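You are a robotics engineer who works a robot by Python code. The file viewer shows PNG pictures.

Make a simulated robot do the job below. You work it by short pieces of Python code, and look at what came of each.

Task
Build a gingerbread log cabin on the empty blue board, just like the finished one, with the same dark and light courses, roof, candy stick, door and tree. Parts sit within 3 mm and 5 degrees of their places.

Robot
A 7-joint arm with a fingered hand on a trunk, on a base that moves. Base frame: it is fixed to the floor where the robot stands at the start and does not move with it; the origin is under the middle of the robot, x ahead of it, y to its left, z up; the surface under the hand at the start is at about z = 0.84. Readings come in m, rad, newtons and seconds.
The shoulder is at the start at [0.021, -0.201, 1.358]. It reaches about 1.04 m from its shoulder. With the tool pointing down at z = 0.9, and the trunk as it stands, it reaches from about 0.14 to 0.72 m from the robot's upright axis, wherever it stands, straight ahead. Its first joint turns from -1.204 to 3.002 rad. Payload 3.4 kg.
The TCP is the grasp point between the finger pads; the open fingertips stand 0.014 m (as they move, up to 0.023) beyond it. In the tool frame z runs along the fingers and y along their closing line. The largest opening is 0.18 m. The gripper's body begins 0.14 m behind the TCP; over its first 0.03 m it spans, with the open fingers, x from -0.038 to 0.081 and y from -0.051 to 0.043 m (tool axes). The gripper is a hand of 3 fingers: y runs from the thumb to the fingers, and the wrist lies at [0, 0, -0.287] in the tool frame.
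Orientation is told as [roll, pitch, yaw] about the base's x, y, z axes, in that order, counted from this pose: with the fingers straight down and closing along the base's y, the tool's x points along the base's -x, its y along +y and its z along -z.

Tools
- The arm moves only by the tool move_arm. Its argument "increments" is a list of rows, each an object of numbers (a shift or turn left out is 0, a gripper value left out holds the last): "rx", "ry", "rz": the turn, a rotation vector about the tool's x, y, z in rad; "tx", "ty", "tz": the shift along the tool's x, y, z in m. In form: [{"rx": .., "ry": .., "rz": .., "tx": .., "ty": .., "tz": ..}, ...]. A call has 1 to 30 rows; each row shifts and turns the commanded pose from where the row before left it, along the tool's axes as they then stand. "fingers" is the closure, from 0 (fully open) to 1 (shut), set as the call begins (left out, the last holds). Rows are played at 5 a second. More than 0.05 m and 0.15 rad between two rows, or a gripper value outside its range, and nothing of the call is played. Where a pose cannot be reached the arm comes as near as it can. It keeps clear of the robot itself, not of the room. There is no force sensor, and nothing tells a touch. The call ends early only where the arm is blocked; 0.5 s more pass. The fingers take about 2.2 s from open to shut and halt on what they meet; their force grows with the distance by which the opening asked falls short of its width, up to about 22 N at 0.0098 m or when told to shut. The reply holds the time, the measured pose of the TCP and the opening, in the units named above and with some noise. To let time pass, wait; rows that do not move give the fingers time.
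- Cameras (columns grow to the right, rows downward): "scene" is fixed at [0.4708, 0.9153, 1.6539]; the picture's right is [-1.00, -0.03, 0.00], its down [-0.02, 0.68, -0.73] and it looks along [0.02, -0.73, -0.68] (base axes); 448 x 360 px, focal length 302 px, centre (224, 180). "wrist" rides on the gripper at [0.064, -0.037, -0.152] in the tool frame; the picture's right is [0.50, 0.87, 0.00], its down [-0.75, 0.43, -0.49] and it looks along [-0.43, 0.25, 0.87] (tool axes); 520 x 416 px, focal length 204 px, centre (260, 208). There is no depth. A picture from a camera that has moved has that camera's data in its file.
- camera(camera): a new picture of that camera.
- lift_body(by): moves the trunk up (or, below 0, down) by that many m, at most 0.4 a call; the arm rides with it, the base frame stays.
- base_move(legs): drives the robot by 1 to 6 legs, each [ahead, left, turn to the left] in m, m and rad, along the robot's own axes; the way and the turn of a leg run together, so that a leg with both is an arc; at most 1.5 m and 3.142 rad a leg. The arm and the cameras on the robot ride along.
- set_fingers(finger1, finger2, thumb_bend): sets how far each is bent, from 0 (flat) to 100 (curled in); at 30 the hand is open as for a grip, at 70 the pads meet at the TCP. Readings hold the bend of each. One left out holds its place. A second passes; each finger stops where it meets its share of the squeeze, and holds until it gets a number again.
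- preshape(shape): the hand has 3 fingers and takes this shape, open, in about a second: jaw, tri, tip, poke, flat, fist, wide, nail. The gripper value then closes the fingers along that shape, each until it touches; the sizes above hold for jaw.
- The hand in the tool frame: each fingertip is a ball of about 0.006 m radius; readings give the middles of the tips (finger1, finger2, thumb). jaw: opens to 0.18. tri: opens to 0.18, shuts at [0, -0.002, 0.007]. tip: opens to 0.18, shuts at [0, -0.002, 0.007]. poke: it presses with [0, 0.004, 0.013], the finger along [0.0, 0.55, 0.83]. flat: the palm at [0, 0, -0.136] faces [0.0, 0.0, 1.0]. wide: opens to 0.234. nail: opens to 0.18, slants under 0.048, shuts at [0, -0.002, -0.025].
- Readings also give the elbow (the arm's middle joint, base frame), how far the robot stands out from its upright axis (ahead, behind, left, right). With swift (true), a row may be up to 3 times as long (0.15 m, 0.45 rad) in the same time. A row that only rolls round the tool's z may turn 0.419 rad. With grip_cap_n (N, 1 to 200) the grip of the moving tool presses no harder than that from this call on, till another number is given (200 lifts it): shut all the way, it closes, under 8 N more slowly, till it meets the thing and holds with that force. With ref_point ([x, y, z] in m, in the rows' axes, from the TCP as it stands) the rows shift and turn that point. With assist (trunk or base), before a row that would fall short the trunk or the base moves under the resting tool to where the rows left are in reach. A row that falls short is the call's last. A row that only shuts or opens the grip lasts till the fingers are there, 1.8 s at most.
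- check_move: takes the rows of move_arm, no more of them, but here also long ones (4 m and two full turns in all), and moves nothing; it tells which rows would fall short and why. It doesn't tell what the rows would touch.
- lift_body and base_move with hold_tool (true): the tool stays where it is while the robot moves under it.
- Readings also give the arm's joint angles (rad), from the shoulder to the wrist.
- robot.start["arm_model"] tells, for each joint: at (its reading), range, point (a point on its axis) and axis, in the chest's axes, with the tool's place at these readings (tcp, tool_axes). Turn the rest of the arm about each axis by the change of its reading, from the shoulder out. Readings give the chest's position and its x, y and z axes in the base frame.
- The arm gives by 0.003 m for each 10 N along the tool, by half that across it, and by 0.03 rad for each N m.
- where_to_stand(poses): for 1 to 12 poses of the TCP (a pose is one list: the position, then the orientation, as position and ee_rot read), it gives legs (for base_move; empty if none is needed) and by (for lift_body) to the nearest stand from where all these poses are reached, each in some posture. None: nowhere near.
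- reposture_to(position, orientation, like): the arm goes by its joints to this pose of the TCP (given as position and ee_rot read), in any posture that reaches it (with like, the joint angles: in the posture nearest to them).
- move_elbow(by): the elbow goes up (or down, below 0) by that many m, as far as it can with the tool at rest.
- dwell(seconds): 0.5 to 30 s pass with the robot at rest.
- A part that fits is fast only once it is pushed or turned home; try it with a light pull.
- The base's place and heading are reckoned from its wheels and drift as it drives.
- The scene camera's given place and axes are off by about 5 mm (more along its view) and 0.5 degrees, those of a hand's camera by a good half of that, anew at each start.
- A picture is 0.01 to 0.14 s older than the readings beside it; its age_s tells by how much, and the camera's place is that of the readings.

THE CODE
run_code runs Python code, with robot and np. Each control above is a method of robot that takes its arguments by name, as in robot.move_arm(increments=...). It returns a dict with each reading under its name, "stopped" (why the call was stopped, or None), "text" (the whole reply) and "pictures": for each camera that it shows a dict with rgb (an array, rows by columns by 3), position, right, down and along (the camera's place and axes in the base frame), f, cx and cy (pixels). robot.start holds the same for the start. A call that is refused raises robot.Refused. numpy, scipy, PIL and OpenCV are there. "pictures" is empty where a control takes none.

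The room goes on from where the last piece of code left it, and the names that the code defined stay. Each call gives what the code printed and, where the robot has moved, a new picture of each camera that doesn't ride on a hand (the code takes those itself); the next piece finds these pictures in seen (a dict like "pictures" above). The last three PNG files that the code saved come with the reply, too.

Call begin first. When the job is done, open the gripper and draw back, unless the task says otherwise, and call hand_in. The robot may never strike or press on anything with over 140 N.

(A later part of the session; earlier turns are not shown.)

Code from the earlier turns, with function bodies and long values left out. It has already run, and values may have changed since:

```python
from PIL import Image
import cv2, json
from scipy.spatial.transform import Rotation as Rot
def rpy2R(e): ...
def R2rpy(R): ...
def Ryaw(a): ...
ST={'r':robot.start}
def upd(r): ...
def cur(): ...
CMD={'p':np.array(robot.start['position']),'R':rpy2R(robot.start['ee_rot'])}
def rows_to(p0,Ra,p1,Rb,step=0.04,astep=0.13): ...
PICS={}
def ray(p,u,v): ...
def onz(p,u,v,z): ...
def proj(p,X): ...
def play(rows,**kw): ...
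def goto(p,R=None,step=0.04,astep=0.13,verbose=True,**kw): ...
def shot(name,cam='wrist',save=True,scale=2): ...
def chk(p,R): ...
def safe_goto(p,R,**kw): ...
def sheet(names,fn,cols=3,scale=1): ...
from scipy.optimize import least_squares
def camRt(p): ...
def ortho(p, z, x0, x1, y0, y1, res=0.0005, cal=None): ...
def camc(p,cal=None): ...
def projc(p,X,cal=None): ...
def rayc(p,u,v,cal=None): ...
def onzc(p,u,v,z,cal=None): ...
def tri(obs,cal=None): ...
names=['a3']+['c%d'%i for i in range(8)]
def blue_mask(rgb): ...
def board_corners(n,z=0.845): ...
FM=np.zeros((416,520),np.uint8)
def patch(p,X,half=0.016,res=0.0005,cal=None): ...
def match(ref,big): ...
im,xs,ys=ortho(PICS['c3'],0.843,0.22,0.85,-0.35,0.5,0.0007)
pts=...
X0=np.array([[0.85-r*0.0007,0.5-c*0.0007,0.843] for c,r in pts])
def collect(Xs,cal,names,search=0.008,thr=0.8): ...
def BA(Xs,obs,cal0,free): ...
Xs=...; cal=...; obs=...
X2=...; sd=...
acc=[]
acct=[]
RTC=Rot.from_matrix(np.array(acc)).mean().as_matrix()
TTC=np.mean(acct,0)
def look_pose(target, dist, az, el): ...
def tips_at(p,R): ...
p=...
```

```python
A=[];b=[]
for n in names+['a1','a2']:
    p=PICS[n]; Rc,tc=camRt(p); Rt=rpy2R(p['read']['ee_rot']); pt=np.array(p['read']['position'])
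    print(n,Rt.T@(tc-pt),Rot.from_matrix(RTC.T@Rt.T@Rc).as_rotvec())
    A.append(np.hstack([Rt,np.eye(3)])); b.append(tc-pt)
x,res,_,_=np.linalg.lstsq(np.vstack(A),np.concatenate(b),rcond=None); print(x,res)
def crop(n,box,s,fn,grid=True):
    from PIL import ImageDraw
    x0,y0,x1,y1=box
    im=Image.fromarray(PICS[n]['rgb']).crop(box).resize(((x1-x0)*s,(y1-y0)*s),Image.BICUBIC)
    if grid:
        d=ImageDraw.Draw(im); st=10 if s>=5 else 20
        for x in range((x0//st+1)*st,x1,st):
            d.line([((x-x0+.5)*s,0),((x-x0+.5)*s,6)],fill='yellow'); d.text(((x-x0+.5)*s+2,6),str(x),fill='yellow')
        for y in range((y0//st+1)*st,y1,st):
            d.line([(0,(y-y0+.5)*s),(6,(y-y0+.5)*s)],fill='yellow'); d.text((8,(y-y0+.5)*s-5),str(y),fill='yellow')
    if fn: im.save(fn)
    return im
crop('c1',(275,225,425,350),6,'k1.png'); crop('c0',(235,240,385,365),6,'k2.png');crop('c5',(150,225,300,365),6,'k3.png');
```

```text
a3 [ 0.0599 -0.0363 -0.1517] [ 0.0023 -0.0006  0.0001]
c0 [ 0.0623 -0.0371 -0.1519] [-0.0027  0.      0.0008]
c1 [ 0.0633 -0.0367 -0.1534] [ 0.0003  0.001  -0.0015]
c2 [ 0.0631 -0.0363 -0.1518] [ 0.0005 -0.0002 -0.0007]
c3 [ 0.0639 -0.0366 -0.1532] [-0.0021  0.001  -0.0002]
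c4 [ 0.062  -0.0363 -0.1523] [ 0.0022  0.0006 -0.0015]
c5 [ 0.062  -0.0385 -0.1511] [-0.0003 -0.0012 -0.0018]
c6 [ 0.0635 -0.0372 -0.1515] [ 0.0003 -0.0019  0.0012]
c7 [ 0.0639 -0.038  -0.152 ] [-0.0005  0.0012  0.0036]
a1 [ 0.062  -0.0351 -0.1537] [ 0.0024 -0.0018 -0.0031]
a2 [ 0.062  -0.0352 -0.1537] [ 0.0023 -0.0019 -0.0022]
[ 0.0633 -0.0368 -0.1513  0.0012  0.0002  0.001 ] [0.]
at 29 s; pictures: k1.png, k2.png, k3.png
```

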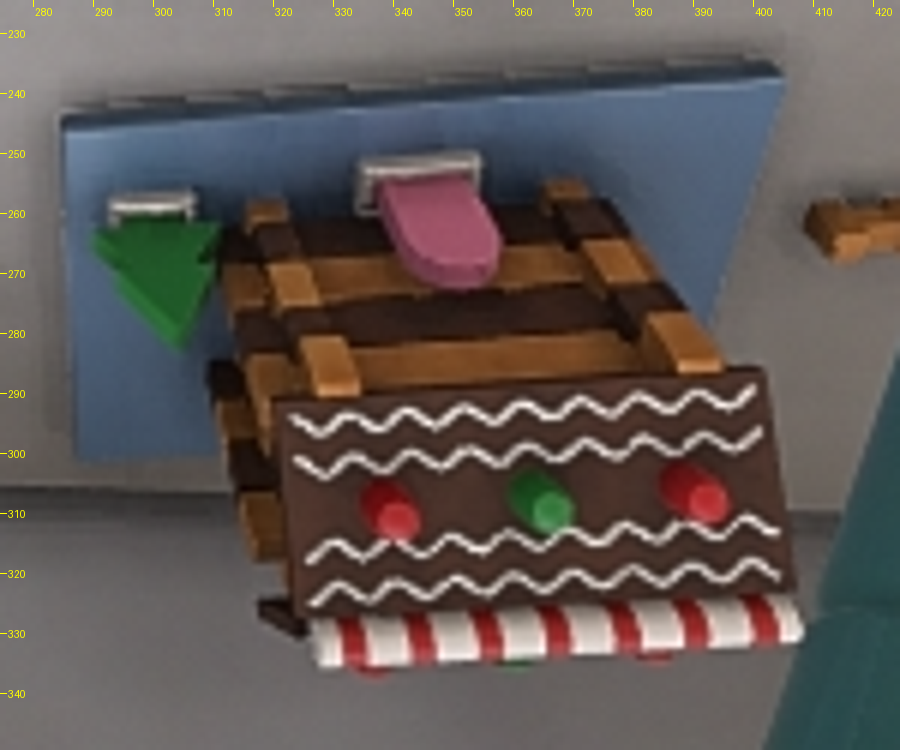

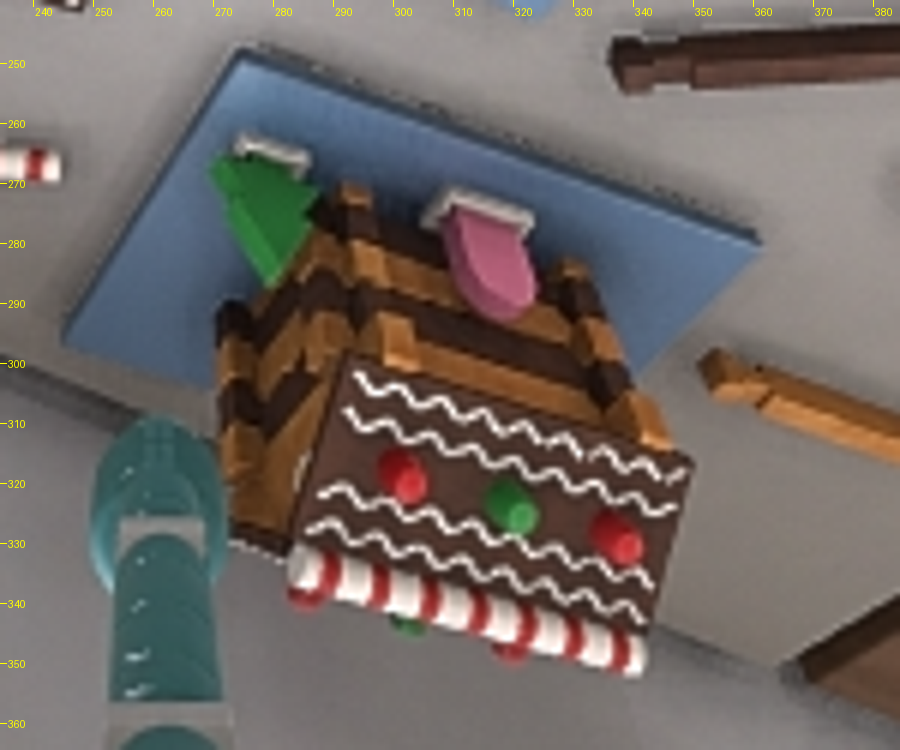

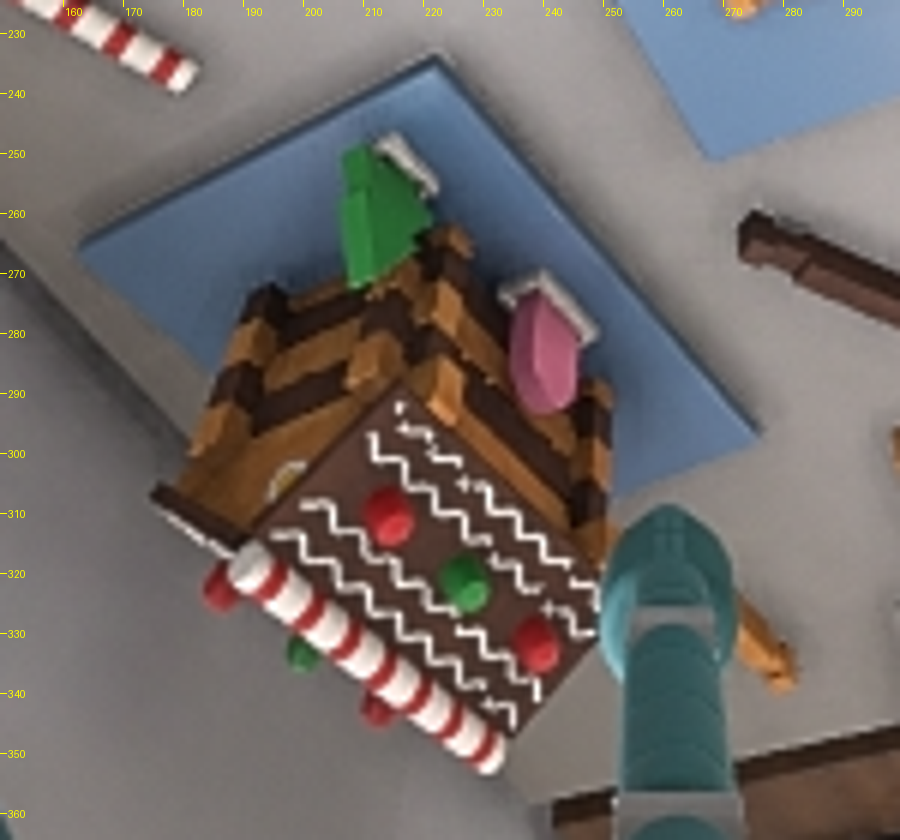

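```python
print(tri([('c1',327,331.5),('c0',283.5,334),('c5',189,318.5)]))
print(tri([('c1',407.5,327.5),('c0',341,349),('c5',231.5,351)]))
c30,s30=np.cos(np.pi/6),0.5
el=np.arcsin(0.4921)
RTC=np.array([[s30,-c30*np.cos(el),-c30*np.sin(el)],[c30,s30*np.cos(el),s30*np.sin(el)],[0,-np.sin(el),np.cos(el)]]); TTC=np.array([0.064,-0.037,-0.152])
def tool_from_pic(p):
    Rc,tc=camRt(p); R=Rc@RTC.T; return tc-R@TTC,R
def meas():
    p=robot.camera(camera='wrist')['pictures']['wrist']; return tool_from_pic(p)
pm,Rm=meas(); print(pm,R2rpy(Rm),ST['r']['position'],ST['r']['ee_rot'])
for row in [{},{},{'tz':-0.01},{'tz':0.01},{'tx':0.01},{'tx':-0.01},{'tx':0.001},{'tx':0.001},{'tx':0.001},{'tx':-0.001},{'tx':-0.001},{'tx':-0.001},{}]:
    r=upd(robot.move_arm(increments=[row or {'tx':0.0}]))
    p1,R1=meas(); print(row,'cam',Rm.T@(p1-pm)*1000,Rot.from_matrix(Rm.T@R1).as_rotvec()*1000,' read',Rm.T@(np.array(r['position'])-pm)*1000,r['clock'])
```

```text
(array([0.7148, 0.228 , 0.9864]), [0.18404617606466614, 0.37737835724557367, 0.2345798792168097])
(array([0.6987, 0.3723, 0.9867]), [0.33138225571587454, 0.2148028368478279, 0.2980867317468026])
[0.5007 0.0504 1.1002] [ 0.0014 -0.0023  1.999 ] [0.5001, 0.05, 1.1002] [-0.001, -0.003, 2.001]
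{} cam [-0.0051 -0.0044  0.0988] [-0.0677  0.0199  0.2268]  read [0.091  0.7281 0.0007] 29.6
{} cam [-0.0102 -0.0071  0.0973] [-0.09    0.0095  0.3218]  read [0.091  0.7281 0.0007] 29.9
{'tz': -0.01} cam [  0.5612   0.1104 -10.2216] [ 2.7237 -1.8798 -0.0562]  read [ 0.3838  0.7753 -9.5   ] 30.6
{'tz': 0.01} cam [-0.742  -0.3254 -0.9736] [-0.1723 -1.0613 -0.4479]  read [ 0.1232  0.4146 -0.5999] 31.3
{'tx': 0.01} cam [10.829   0.3911  0.3182] [ 1.9218 -0.4484  0.0547]  read [10.1747 -0.1679  0.8763] 32.2
{'tx': -0.01} cam [ 0.5957  0.8336 -0.3246] [ 0.7971 -0.8384  0.753 ]  read [ 1.9042  0.1269 -0.1043] 32.9
{'tx': 0.001} cam [ 0.6382  1.0021 -0.3647] [ 0.9523 -1.5514  0.4703]  read [ 1.8624  0.2181 -0.2041] 33.2
{'tx': 0.001} cam [ 3.1961  0.768  -0.3123] [ 0.9283 -2.1807 -1.4391]  read [ 3.3469 -0.8647  0.3909] 33.8
{'tx': 0.001} cam [ 3.2042  0.7596 -0.3068] [ 1.0382 -2.1587 -1.5697]  read [ 3.3054 -0.7737  0.3912] 34.2
{'tx': -0.001} cam [ 3.4398  0.7649 -0.3055] [ 0.9767 -2.0941 -1.6304]  read [ 3.5288 -0.7816  0.3906] 34.5
{'tx': -0.001} cam [2.037  0.1492 0.6346] [ 0.3514 -1.1488 -1.5768]  read [ 0.1984  0.0092 -0.6006] 35.1
{'tx': -0.001} cam [1.9288 0.1063 0.6279] [ 0.3355 -1.2475 -1.5159]  read [ 0.1489 -0.1233 -0.6007] 35.5
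{} cam [ 0.1151 -0.4161  0.0982] [ 1.5058  0.6709 -0.5686]  read [0.0012 0.6859 0.5008] 35.8
at 36 s; pictures: scene
```

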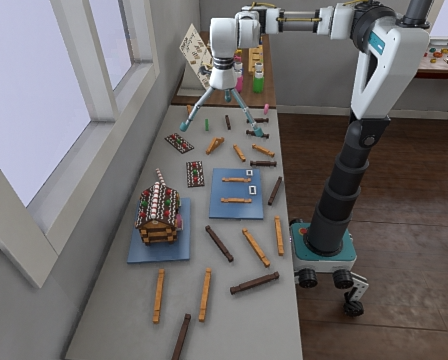

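```python
# keep my own commanded pose from now on
CMD['p'],CMD['R']=meas()
def goto(p,R=None,step=0.04,astep=0.13,verbose=True,settle=1,**kw):
    if R is None: R=CMD['R']
    p=np.array(p,float)
    rows=rows_to(CMD['p'],CMD['R'],p,R,step,astep)+[{'tx':0.0}]*settle
    r=play(rows,**kw)
    p1,R1=cur()
    CMD['p'],CMD['R']=p,R
    e=(p1-p)*1000; er=np.degrees(Rot.from_matrix(R1@R.T).as_rotvec())
    if verbose or r.get('stopped') or np.linalg.norm(e)>4: print('at',p1,'err mm',e.round(1),'rot err',er.round(2),'w',r['width'])
    return r
def chk(p,R):
    rows=rows_to(CMD['p'],CMD['R'],np.array(p,float),R,step=0.1,astep=0.3)
    return robot.check_move(increments=rows)['text']
def rot180(n,fn,box=(90,0,430,330),s=3):
    im=crop(n,box,s,None,grid=False).rotate(180); im.save(fn)
goto([0.5,0.05,1.1],Ryaw(0.7))
for i,(tgt,d,az,el) in enumerate([([0.70,0.24,0.93],0.27,1.3,0.9),([0.68,0.25,0.92],0.27,0.7,0.9),([0.66,0.28,0.92],0.27,0.0,0.95)]):
    p,R=look_pose(tgt,d,az,el)
    if i==0: safe_goto(p+[0,0,0.08],R)
    safe_goto(p,R,settle=3); shot('m%d'%i,save=False); rot180('m%d'%i,'m%d.png'%i,(150,90,370,320),5)
    print(tool_from_pic(PICS['m%d'%i])[0]-p)
```

```text
at [0.5001 0.0497 1.1007] err mm [ 0.1 -0.3  0.7] rot err [-0.05  0.33 -0.29] w 0.2237
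at [0.6774 0.1574 1.0637] err mm [ 0.4  0.1 -1.1] rot err [-0.07  0.22 -0.13] w 0.2237
at [0.6771 0.1564 0.9844] err mm [ 0.1 -0.9 -0.4] rot err [-0.15  0.15 -0.16] w 0.2237
[ 0.0008 -0.0006 -0.0001]
at [0.6143 0.193  0.975 ] err mm [-0.  -1.7  0.2] rot err [-0.11 -0.03 -0.14] w 0.2237
[0.0005 0.0003 0.0014]
at [0.5714 0.2783 0.9698] err mm [-0.1 -1.7 -0.6] rot err [-0.27 -0.17  0.  ] w 0.2237
[-0.0008 -0.0012  0.0003]
at 46 s; pictures: scene, m0.png, m1.png, m2.png
```

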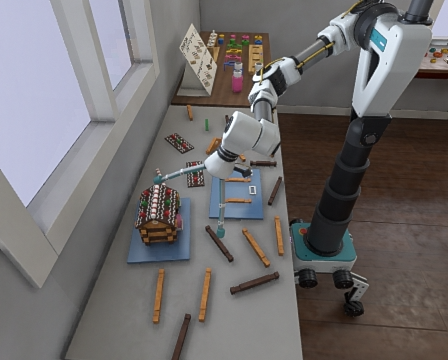

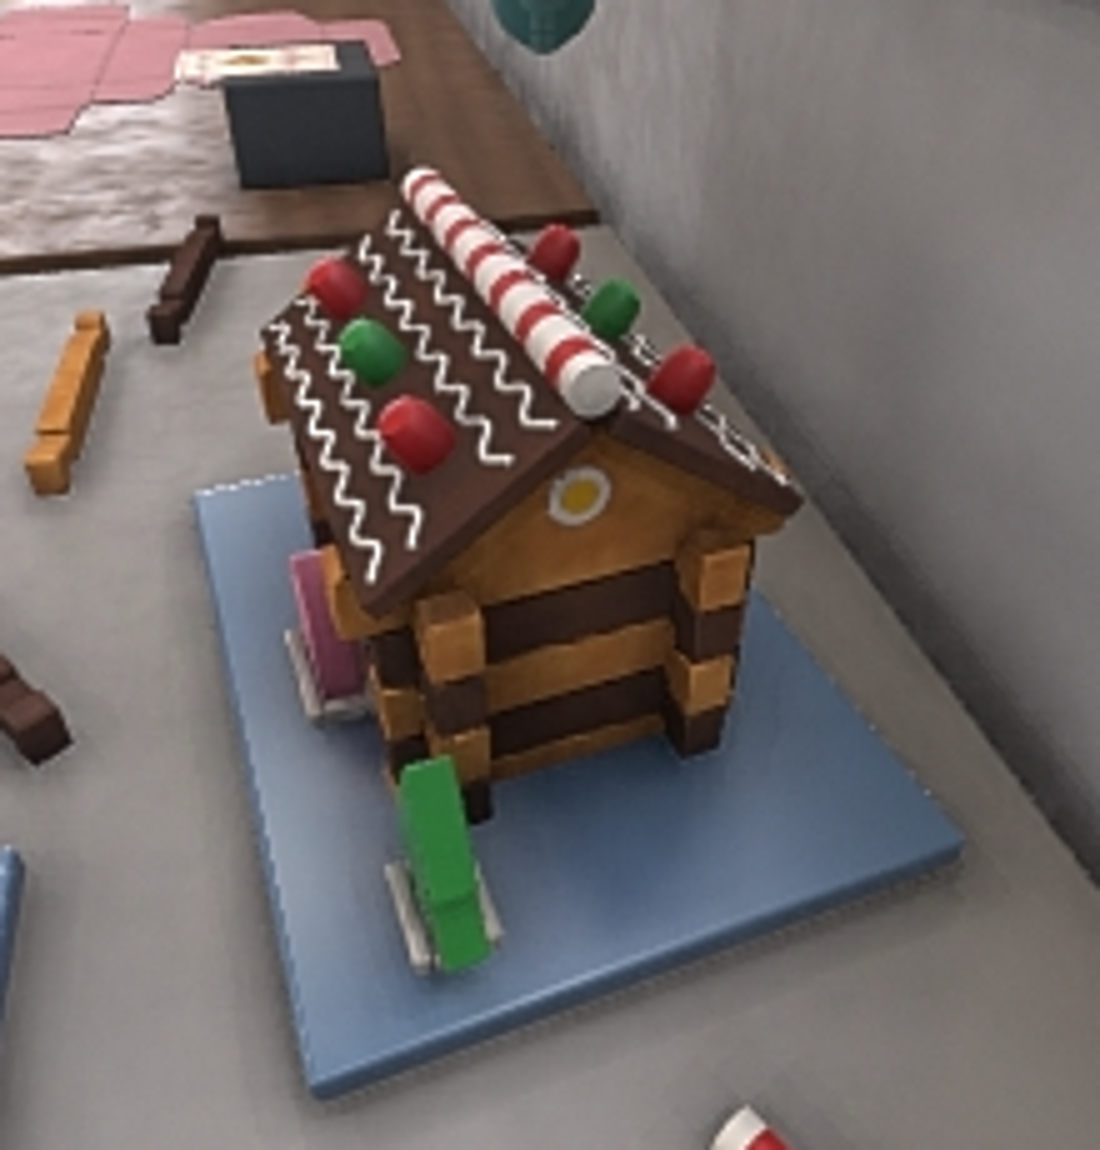

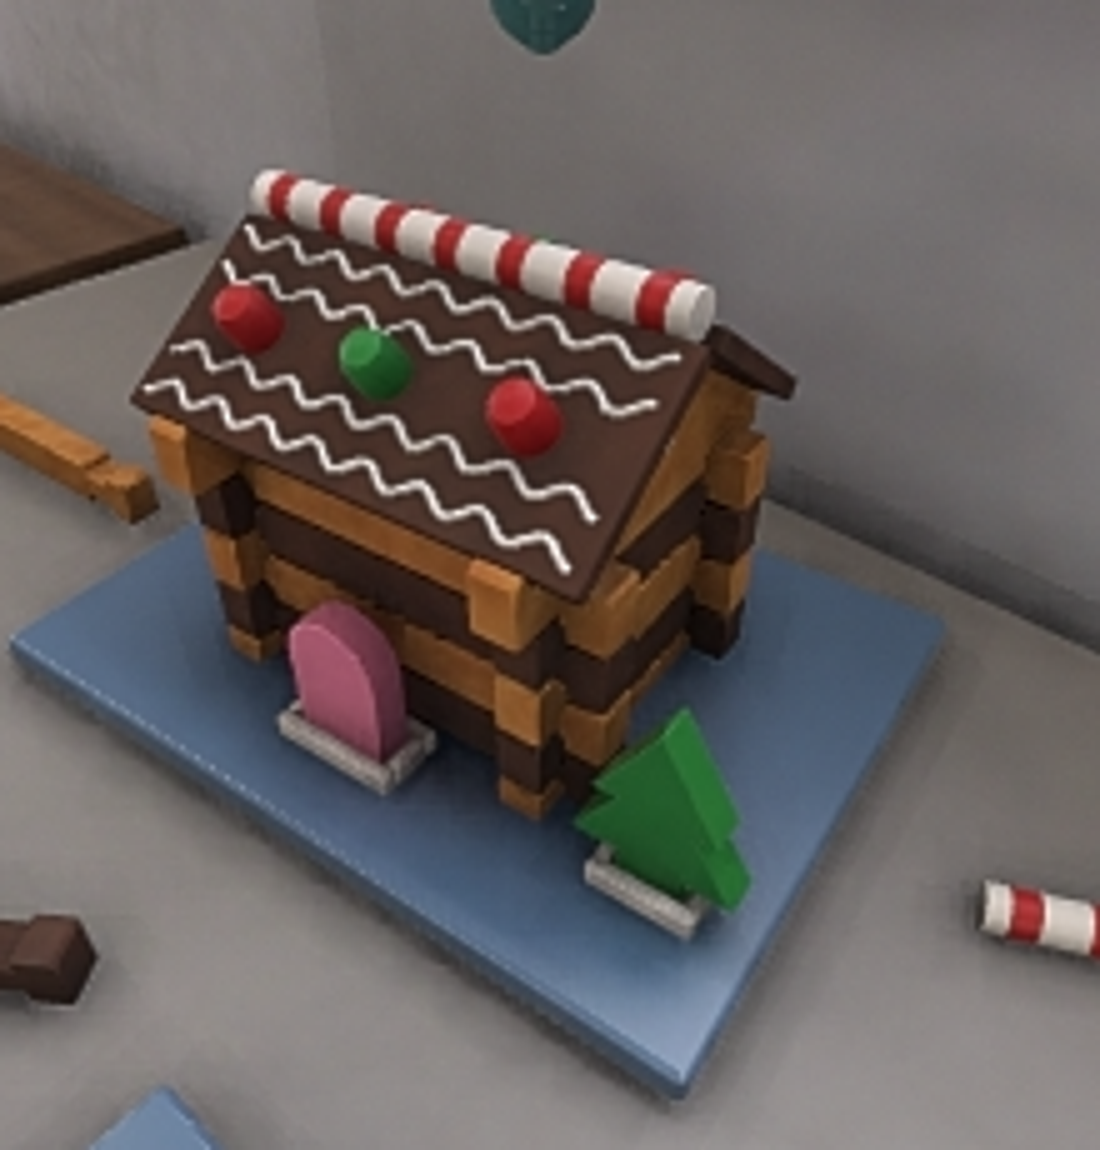

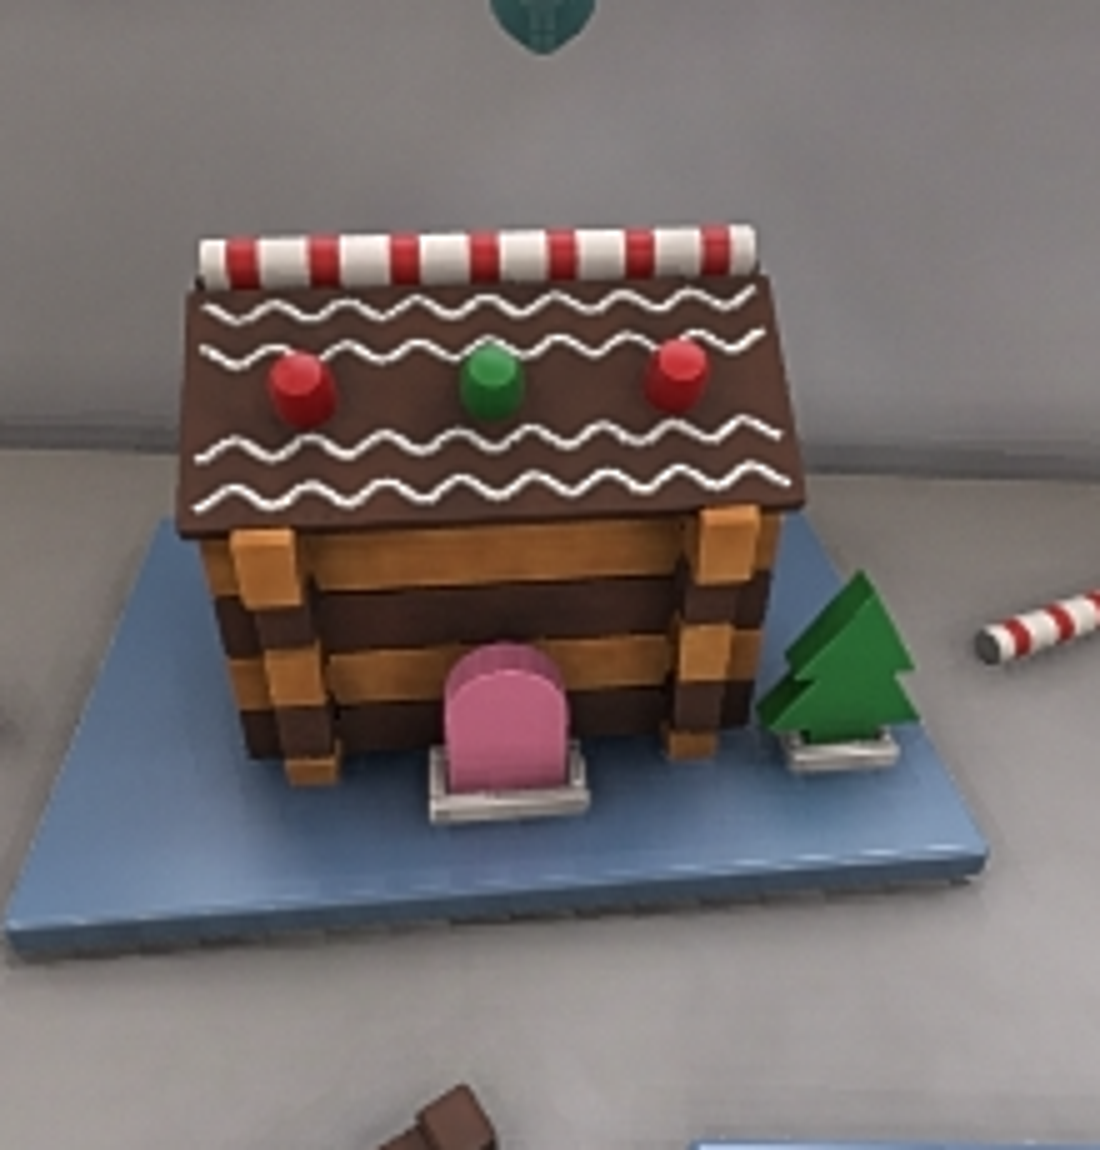

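```python
views=[([0.45,0.115,0.86],0.21,0.0,0.52),([0.45,0.11,0.86],0.21,1.57,0.6),([0.39,-0.06,0.86],0.2,-1.57,0.7)]
for i,(tgt,d,az,el) in enumerate(views):
    p,R=look_pose(tgt,d,az,el); print(p,tips_at(p,R)[:,2])
p,R=look_pose(*views[0])
safe_goto(CMD['p']+[-0.08,-0.05,0.05],CMD['R'])
for i,v in enumerate(views):
    p,R=look_pose(*v)
    if i>0: 
        safe_goto(CMD['p']+[0,0,0.1],CMD['R'])
        if i==2: safe_goto(p+[0,0,0.1],Ryaw(-0.5))
    safe_goto(p+[0,0,0.1],R)
    safe_goto(p,R,settle=3); shot('b%d'%i,save=False); rot180('b%d'%i,'b%d.png'%i,(130,70,390,310),4)
```

```text
[0.4204 0.115  0.8907] [0.9049 0.9066 0.9055]
[0.4499 0.0781 0.8882] [0.8969 0.9151 0.8975]
[ 0.39   -0.0318  0.8772] [0.8789 0.9176 0.8796]
at [0.4919 0.2293 1.0202] err mm [ 0.4 -0.7 -0.2] rot err [-0.27 -0.17  0.  ] w 0.2237
at [0.4203 0.1131 0.9915] err mm [-0.1 -1.9  0.8] rot err [-0.21  0.17  0.21] w 0.2237
at [0.4201 0.1123 0.8923] err mm [-0.3 -2.7  1.6] rot err [-0.21  0.17  0.21] w 0.2237
at [0.4207 0.1133 0.9905] err mm [ 0.3 -1.7 -0.2] rot err [-0.11  0.12  0.21] w 0.2237
at [0.4508 0.0778 0.9874] err mm [ 0.9 -0.3 -0.8] rot err [-0.24  0.28 -0.21] w 0.2237
at [0.4476 0.0771 0.8893] err mm [-2.3 -1.   1.1] rot err [-0.17  0.17 -0.21] w 0.2237
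at [0.449  0.078  0.9874] err mm [-0.9 -0.1 -0.8] rot err [-0.07  0.12 -0.21] w 0.2237
at [ 0.39   -0.0339  0.9772] err mm [-0.  -2.1 -0. ] rot err [-0.15  0.21  0.06] w 0.2237
at [ 0.3895 -0.0339  0.9773] err mm [-0.5 -2.1  0.1] rot err [-0.35 -0.08 -0.01] w 0.2237
at [ 0.3895 -0.0322  0.8788] err mm [-0.5 -0.4  1.6] rot err [-0.35 -0.08 -0.01] w 0.2237
at 67 s; pictures: scene, b0.png, b1.png, b2.png
```

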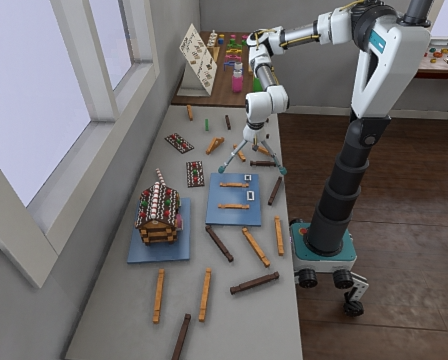

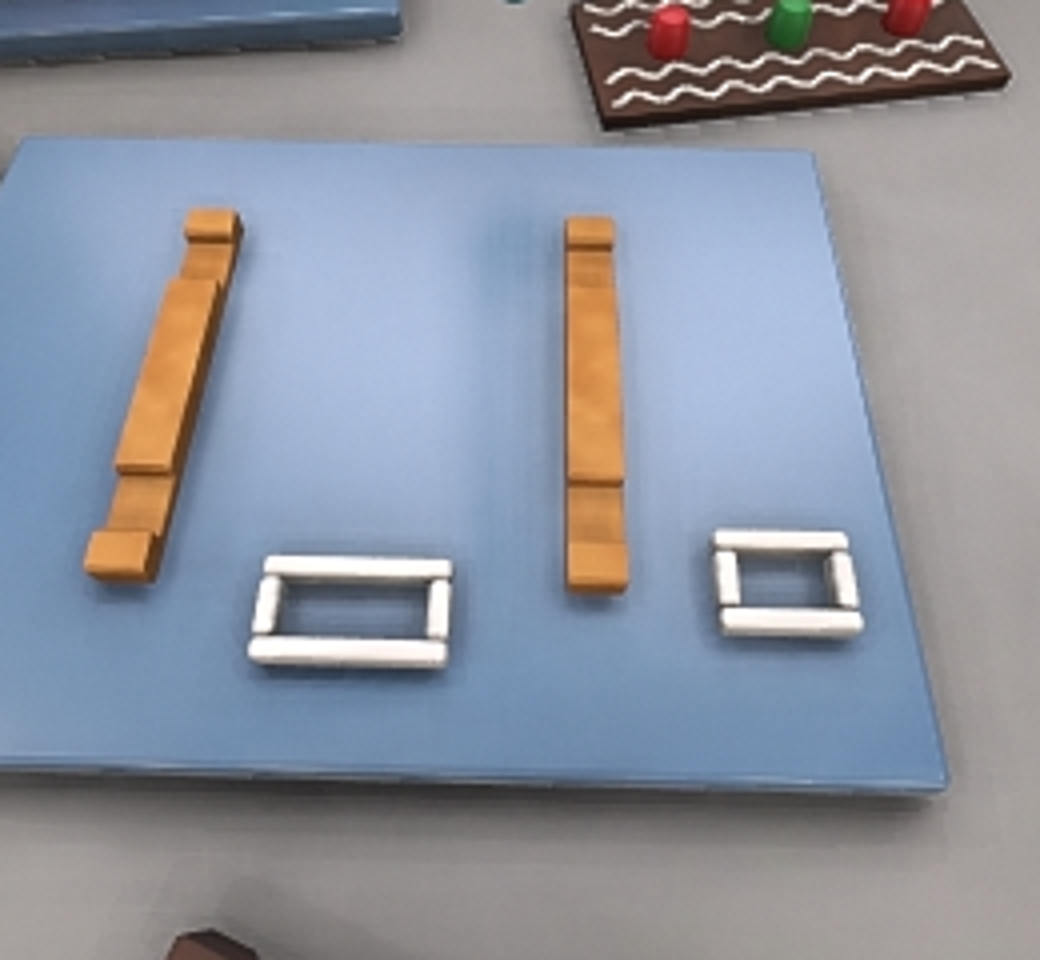

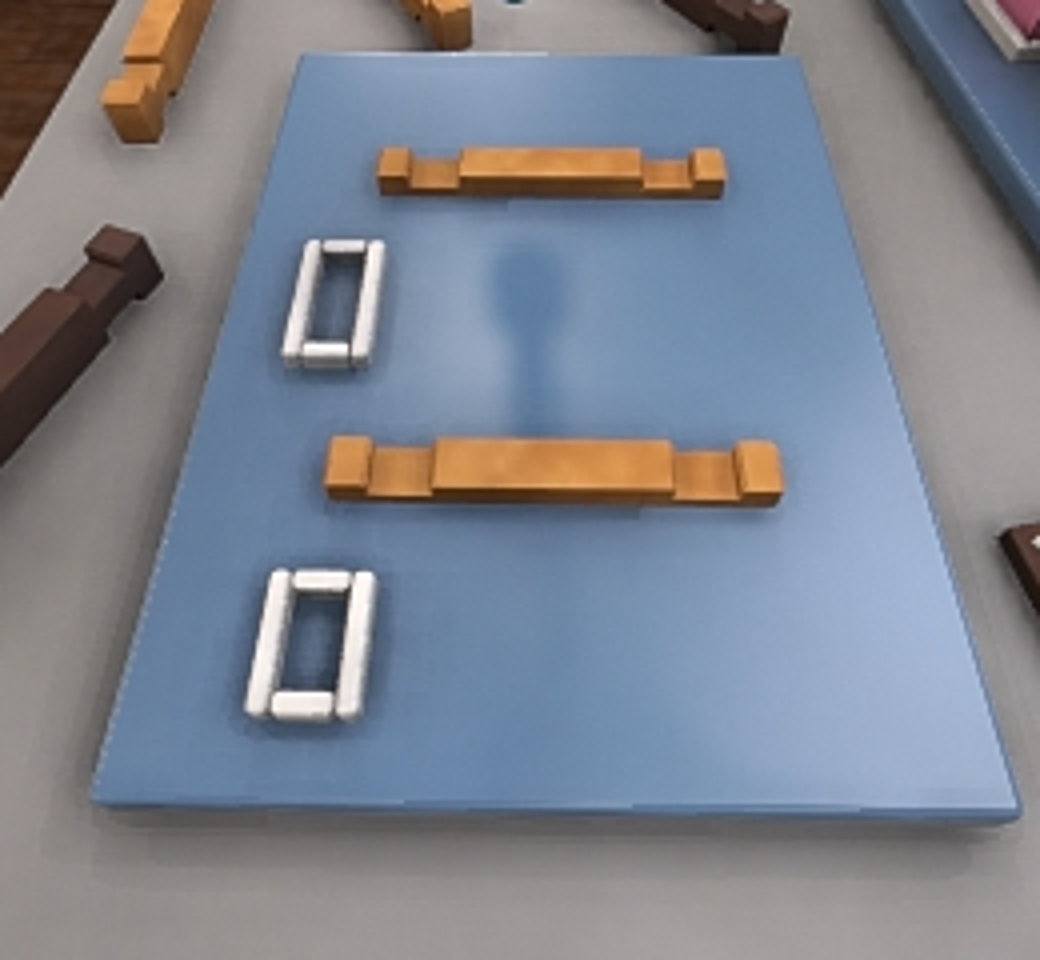

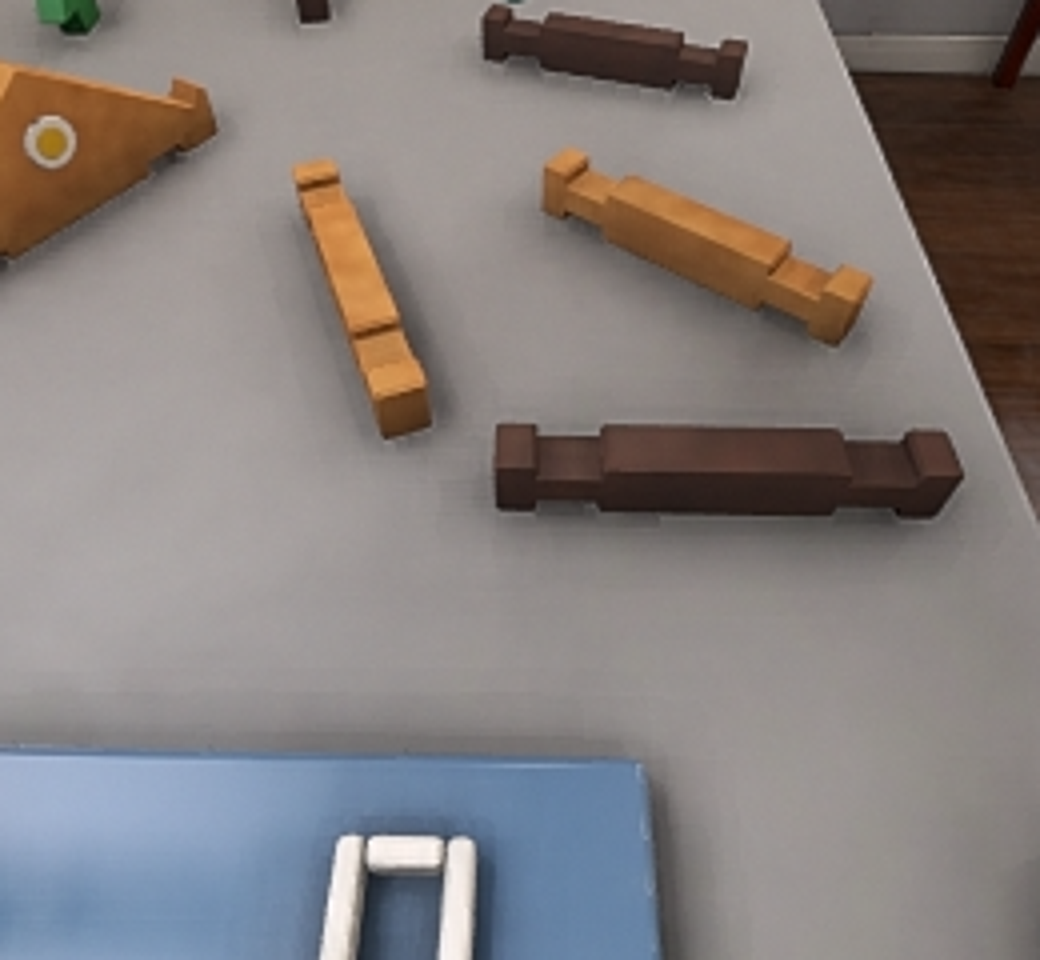

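```python
goto(CMD['p']+[0,0,0.12])
ims=[]
for n in ['c3','m1','m2','b0','b1','b2']:
    im,xs,ys=ortho(PICS[n],0.854,0.30,0.62,-0.1,0.36,0.001); im=im.copy()
    for X in Xs[:6]: cv2.circle(im,(int((0.36-X[1])/0.001),int((0.62-X[0])/0.001)),3,(255,0,0),1)
    cv2.putText(im,n,(5,20),0,0.7,(255,255,0),2); ims.append(im[:320,:460])
Image.fromarray(np.vstack([np.hstack(ims[:3]),np.hstack(ims[3:])])).save('o.png')
shot('s1','scene',save=False); crop('s1',(110,90,320,360),5,'s.png');
```

```text
at [ 0.3892 -0.0316  0.9975] err mm [-0.8  0.2  0.3] rot err [-0.35 -0.08 -0.01] w 0.2237
at 68 s; pictures: scene, o.png, s.png
```

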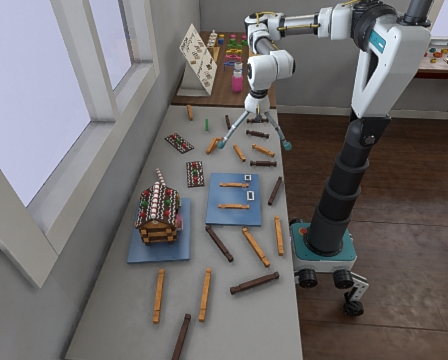

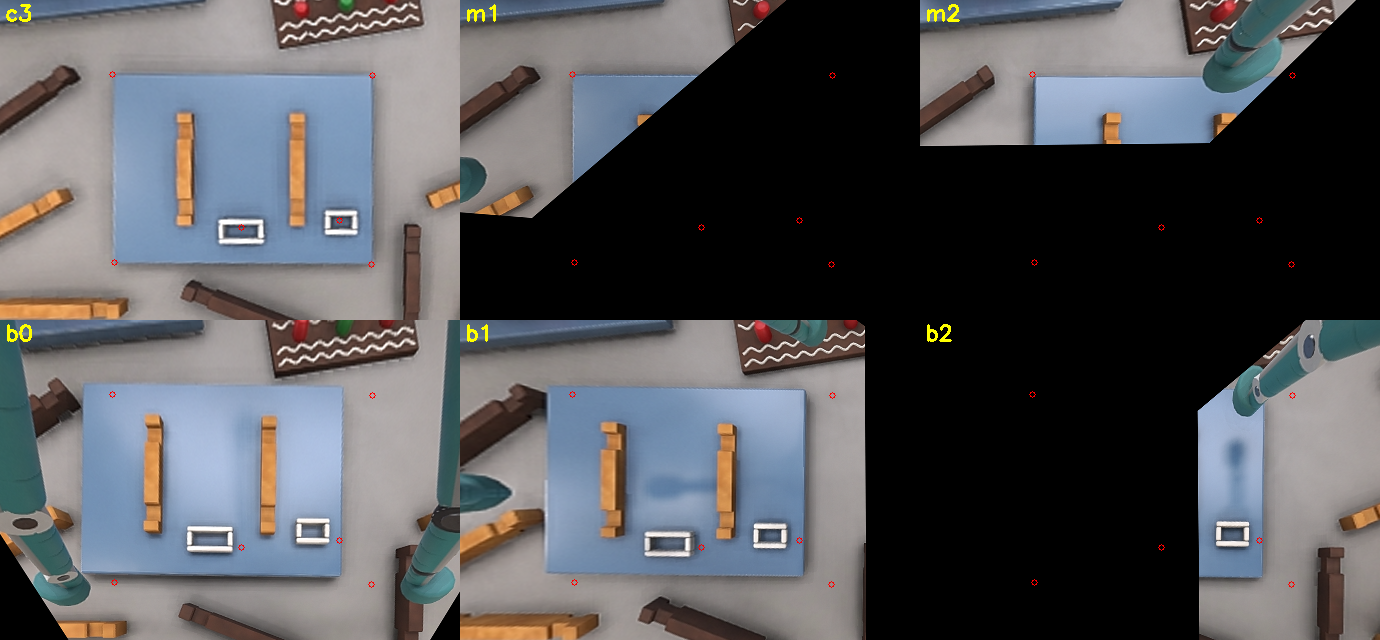

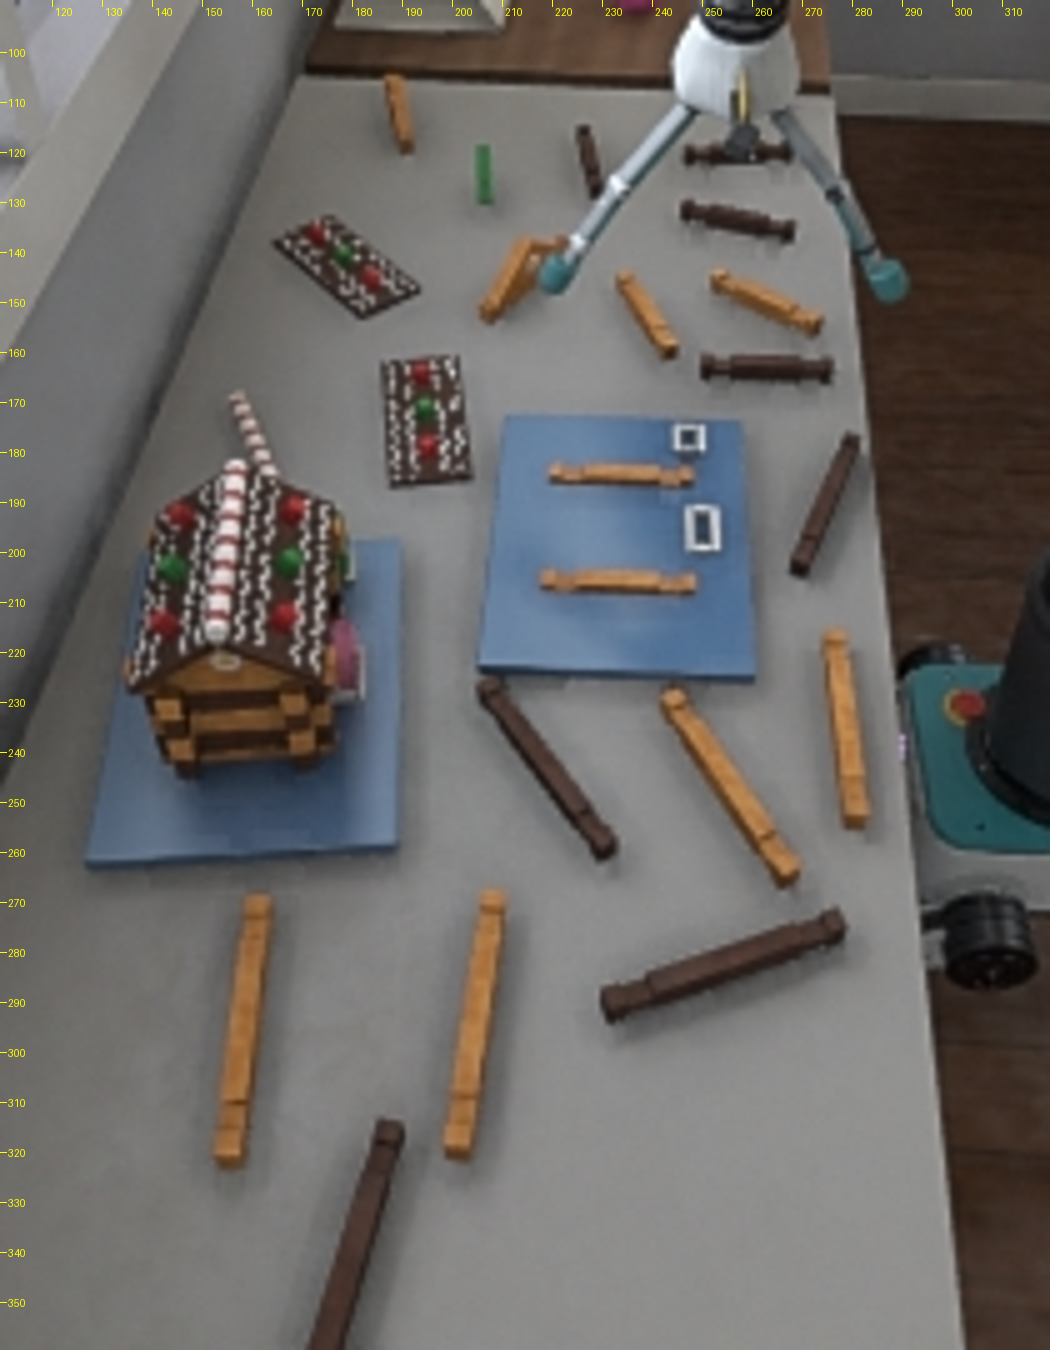

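```python
goto([0.42,0.1,1.08],Ryaw(-np.pi/2))
r=upd(robot.preshape(shape='jaw'))
for f in [0.5,0.7,0.8,0.85,0.9,1.0]:
    r=upd(robot.move_arm(increments=[{'tx':0.0}]*3,fingers=f)); r=upd(robot.dwell(seconds=0.5))
    print(f,r['width'],r['bend'],r['fingertips'])
    if f in(0.8,0.9): shot('j%d'%int(f*100),save=False); shot('sj%d'%int(f*100),'scene',save=False)
r=upd(robot.preshape(shape='nail'))
for f in [0.5,0.7,0.8,0.85,0.9,1.0]:
    r=upd(robot.move_arm(increments=[{'tx':0.0}]*3,fingers=f)); r=upd(robot.dwell(seconds=0.5))
    print(f,r['width'],r['bend'],r['fingertips'])
    if f in(0.8,0.9): shot('n%d'%int(f*100),save=False); shot('sn%d'%int(f*100),'scene',save=False)
sheet(['j80','j90','n80','n90'],'sheet.png',2,1.5)
print(projc(PICS['sj80'],CMD['p']))
ims=[np.array(crop(n,(205,60,275,170),6,None,False)) for n in ['sj80','sj90','sn80','sn90']]
Image.fromarray(np.hstack(ims)).save('s.png')
```

```text
at [0.4198 0.1008 1.0794] err mm [-0.2  0.8 -0.6] rot err [-0.11  0.   -0.07] w 0.2237
0.5 0.089 [50.0, 50.0, 50.0] [[0.0439, 0.0258, 0.0066], [-0.0437, 0.0254, 0.0072], [0.0002, -0.0505, 0.007]]
0.7 0.0548 [58.0, 58.0, 58.0] [[0.0285, 0.0166, 0.0075], [-0.0293, 0.0154, 0.007], [0.0, -0.0341, 0.0062]]
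0.8 0.0362 [62.0, 62.0, 62.0] [[0.0206, 0.0116, 0.0081], [-0.0213, 0.0124, 0.0078], [-0.0001, -0.0242, 0.0062]]
0.85 0.0277 [64.0, 64.0, 64.0] [[0.0171, 0.0089, 0.0064], [-0.0163, 0.0106, 0.0077], [-0.001, -0.0191, 0.007]]
0.9 0.0169 [66.0, 66.0, 66.0] [[0.0129, 0.0079, 0.0069], [-0.0124, 0.0089, 0.0078], [0.0003, -0.0151, 0.0066]]
1.0 0.0001 [70.0, 70.0, 72.0] [[0.0022, 0.0032, 0.0069], [-0.0047, 0.0034, 0.0082], [-0.0004, -0.0017, 0.0063]]
0.5 0.0898 [50.0, 50.0, 50.0] [[0.0446, 0.025, 0.0069], [-0.0446, 0.0255, 0.0072], [-0.0003, -0.0507, 0.0068]]
0.7 0.0538 [61.0, 61.0, 48.0] [[0.0287, 0.0166, -0.017], [-0.0286, 0.0169, -0.0171], [-0.0001, -0.0332, -0.0173]]
0.8 0.0362 [67.0, 67.0, 48.0] [[0.0215, 0.0124, -0.0251], [-0.0206, 0.0116, -0.025], [0.0001, -0.0236, -0.0253]]
0.85 0.0271 [70.0, 70.0, 48.0] [[0.0173, 0.0099, -0.0249], [-0.0168, 0.0101, -0.0256], [-0.0001, -0.0205, -0.0247]]
0.9 0.0175 [71.0, 72.0, 48.0] [[0.0127, 0.0071, -0.0238], [-0.0125, 0.0075, -0.0246], [-0.0001, -0.0158, -0.0244]]
1.0 0.0 [75.0, 75.0, 50.0] [[0.0035, 0.002, -0.0253], [-0.0048, 0.0028, -0.026], [0.0004, -0.0042, -0.0261]]
[[246.2769 137.8351]]
at 95 s; pictures: scene, sheet.png, s.png
```

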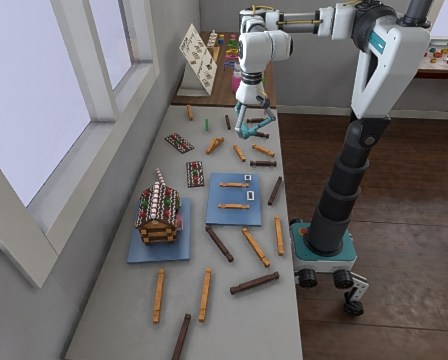

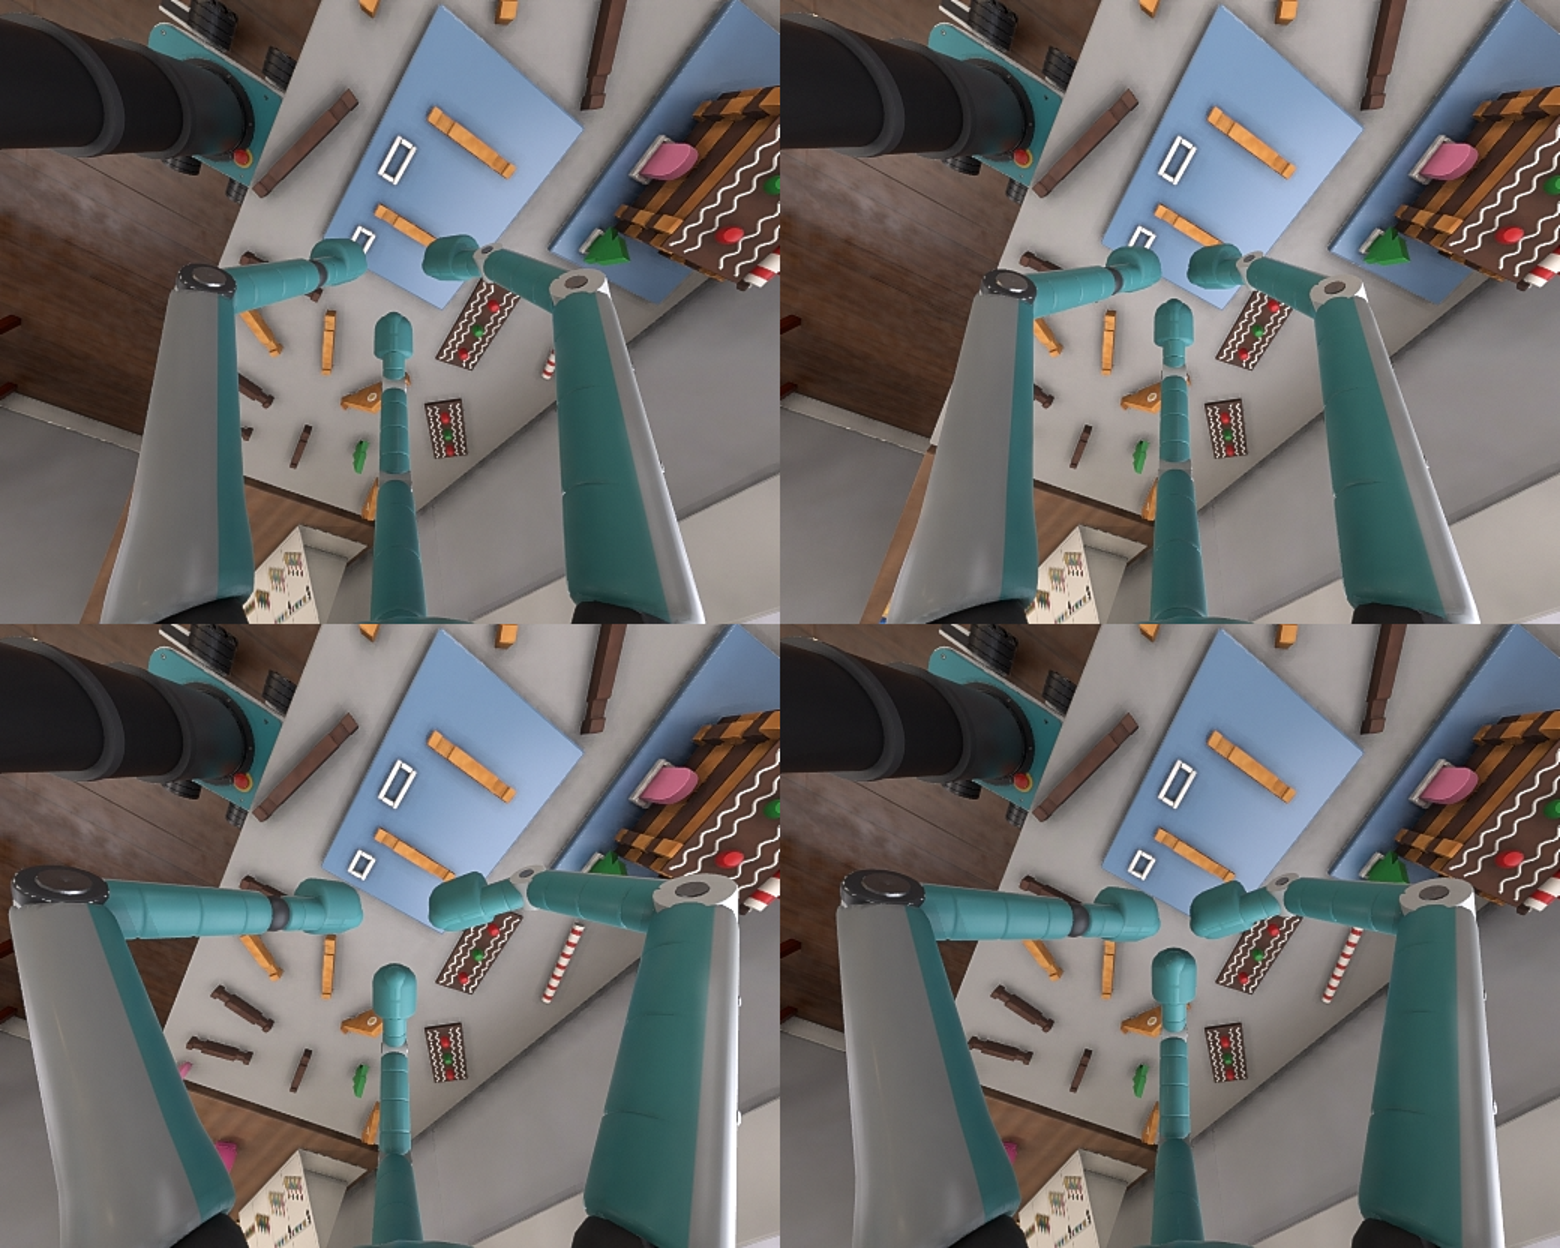

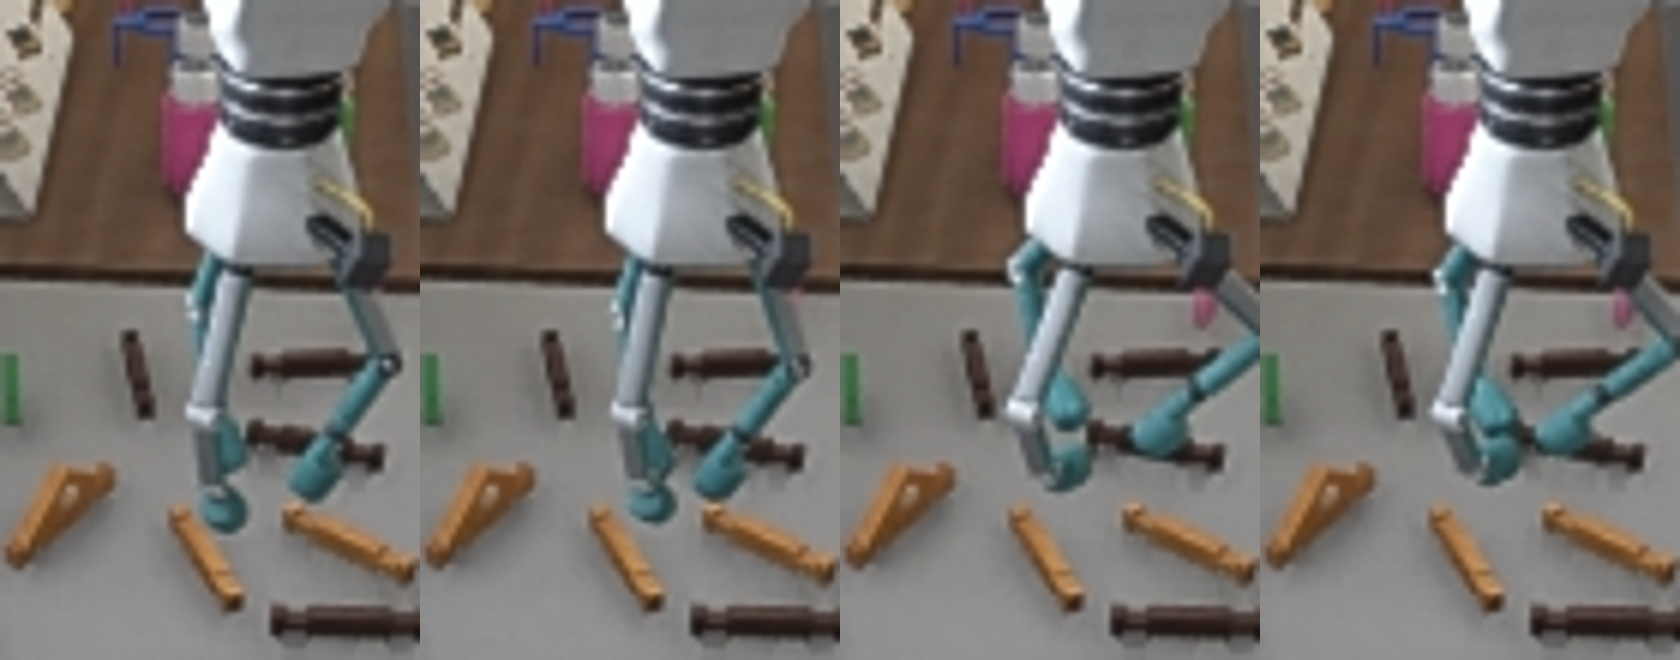

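```python
from scipy.ndimage import map_coordinates, gaussian_filter
from matplotlib.path import Path as MPath
```

```text
Traceback (most recent call last):
  File "code16", line 3, in <module>
    from matplotlib.path import Path as MPath
ModuleNotFoundError: No module named 'matplotlib'
at 95 s; pictures: none, as the robot has not moved
```

```python
from PIL import ImageDraw
def ortho_img(n,z,x0,x1,y0,y1,res,fn=None,tick=0.01):
    im,xs,ys=ortho(PICS[n],z,x0,x1,y0,y1,res); im=Image.fromarray(im); d=ImageDraw.Draw(im)
    for x in np.arange(np.ceil(x0/tick)*tick,x1,tick):
        r=(x1-x)/res; d.line([(0,r),(8,r)],fill='red'); d.text((10,r-5),'%.2f'%x,fill='red')
    for y in np.arange(np.ceil(y0/tick)*tick,y1,tick):
        c=(y1-y)/res; d.line([(c,0),(c,8)],fill='red'); d.text((c-10,10),'%.2f'%y,fill='red')
    if fn: im.save(fn)
    return im
ortho_img('b1',0.863,0.36,0.54,0.01,0.24,0.0002,'o1.png')
ortho_img('b0',0.863,0.36,0.54,0.01,0.24,0.0002,'o2.png')
ortho_img('b2',0.862,0.26,0.42,-0.22,-0.02,0.0002,'o3.png');
```

```text
at 95 s; pictures: o1.png, o2.png, o3.png
```

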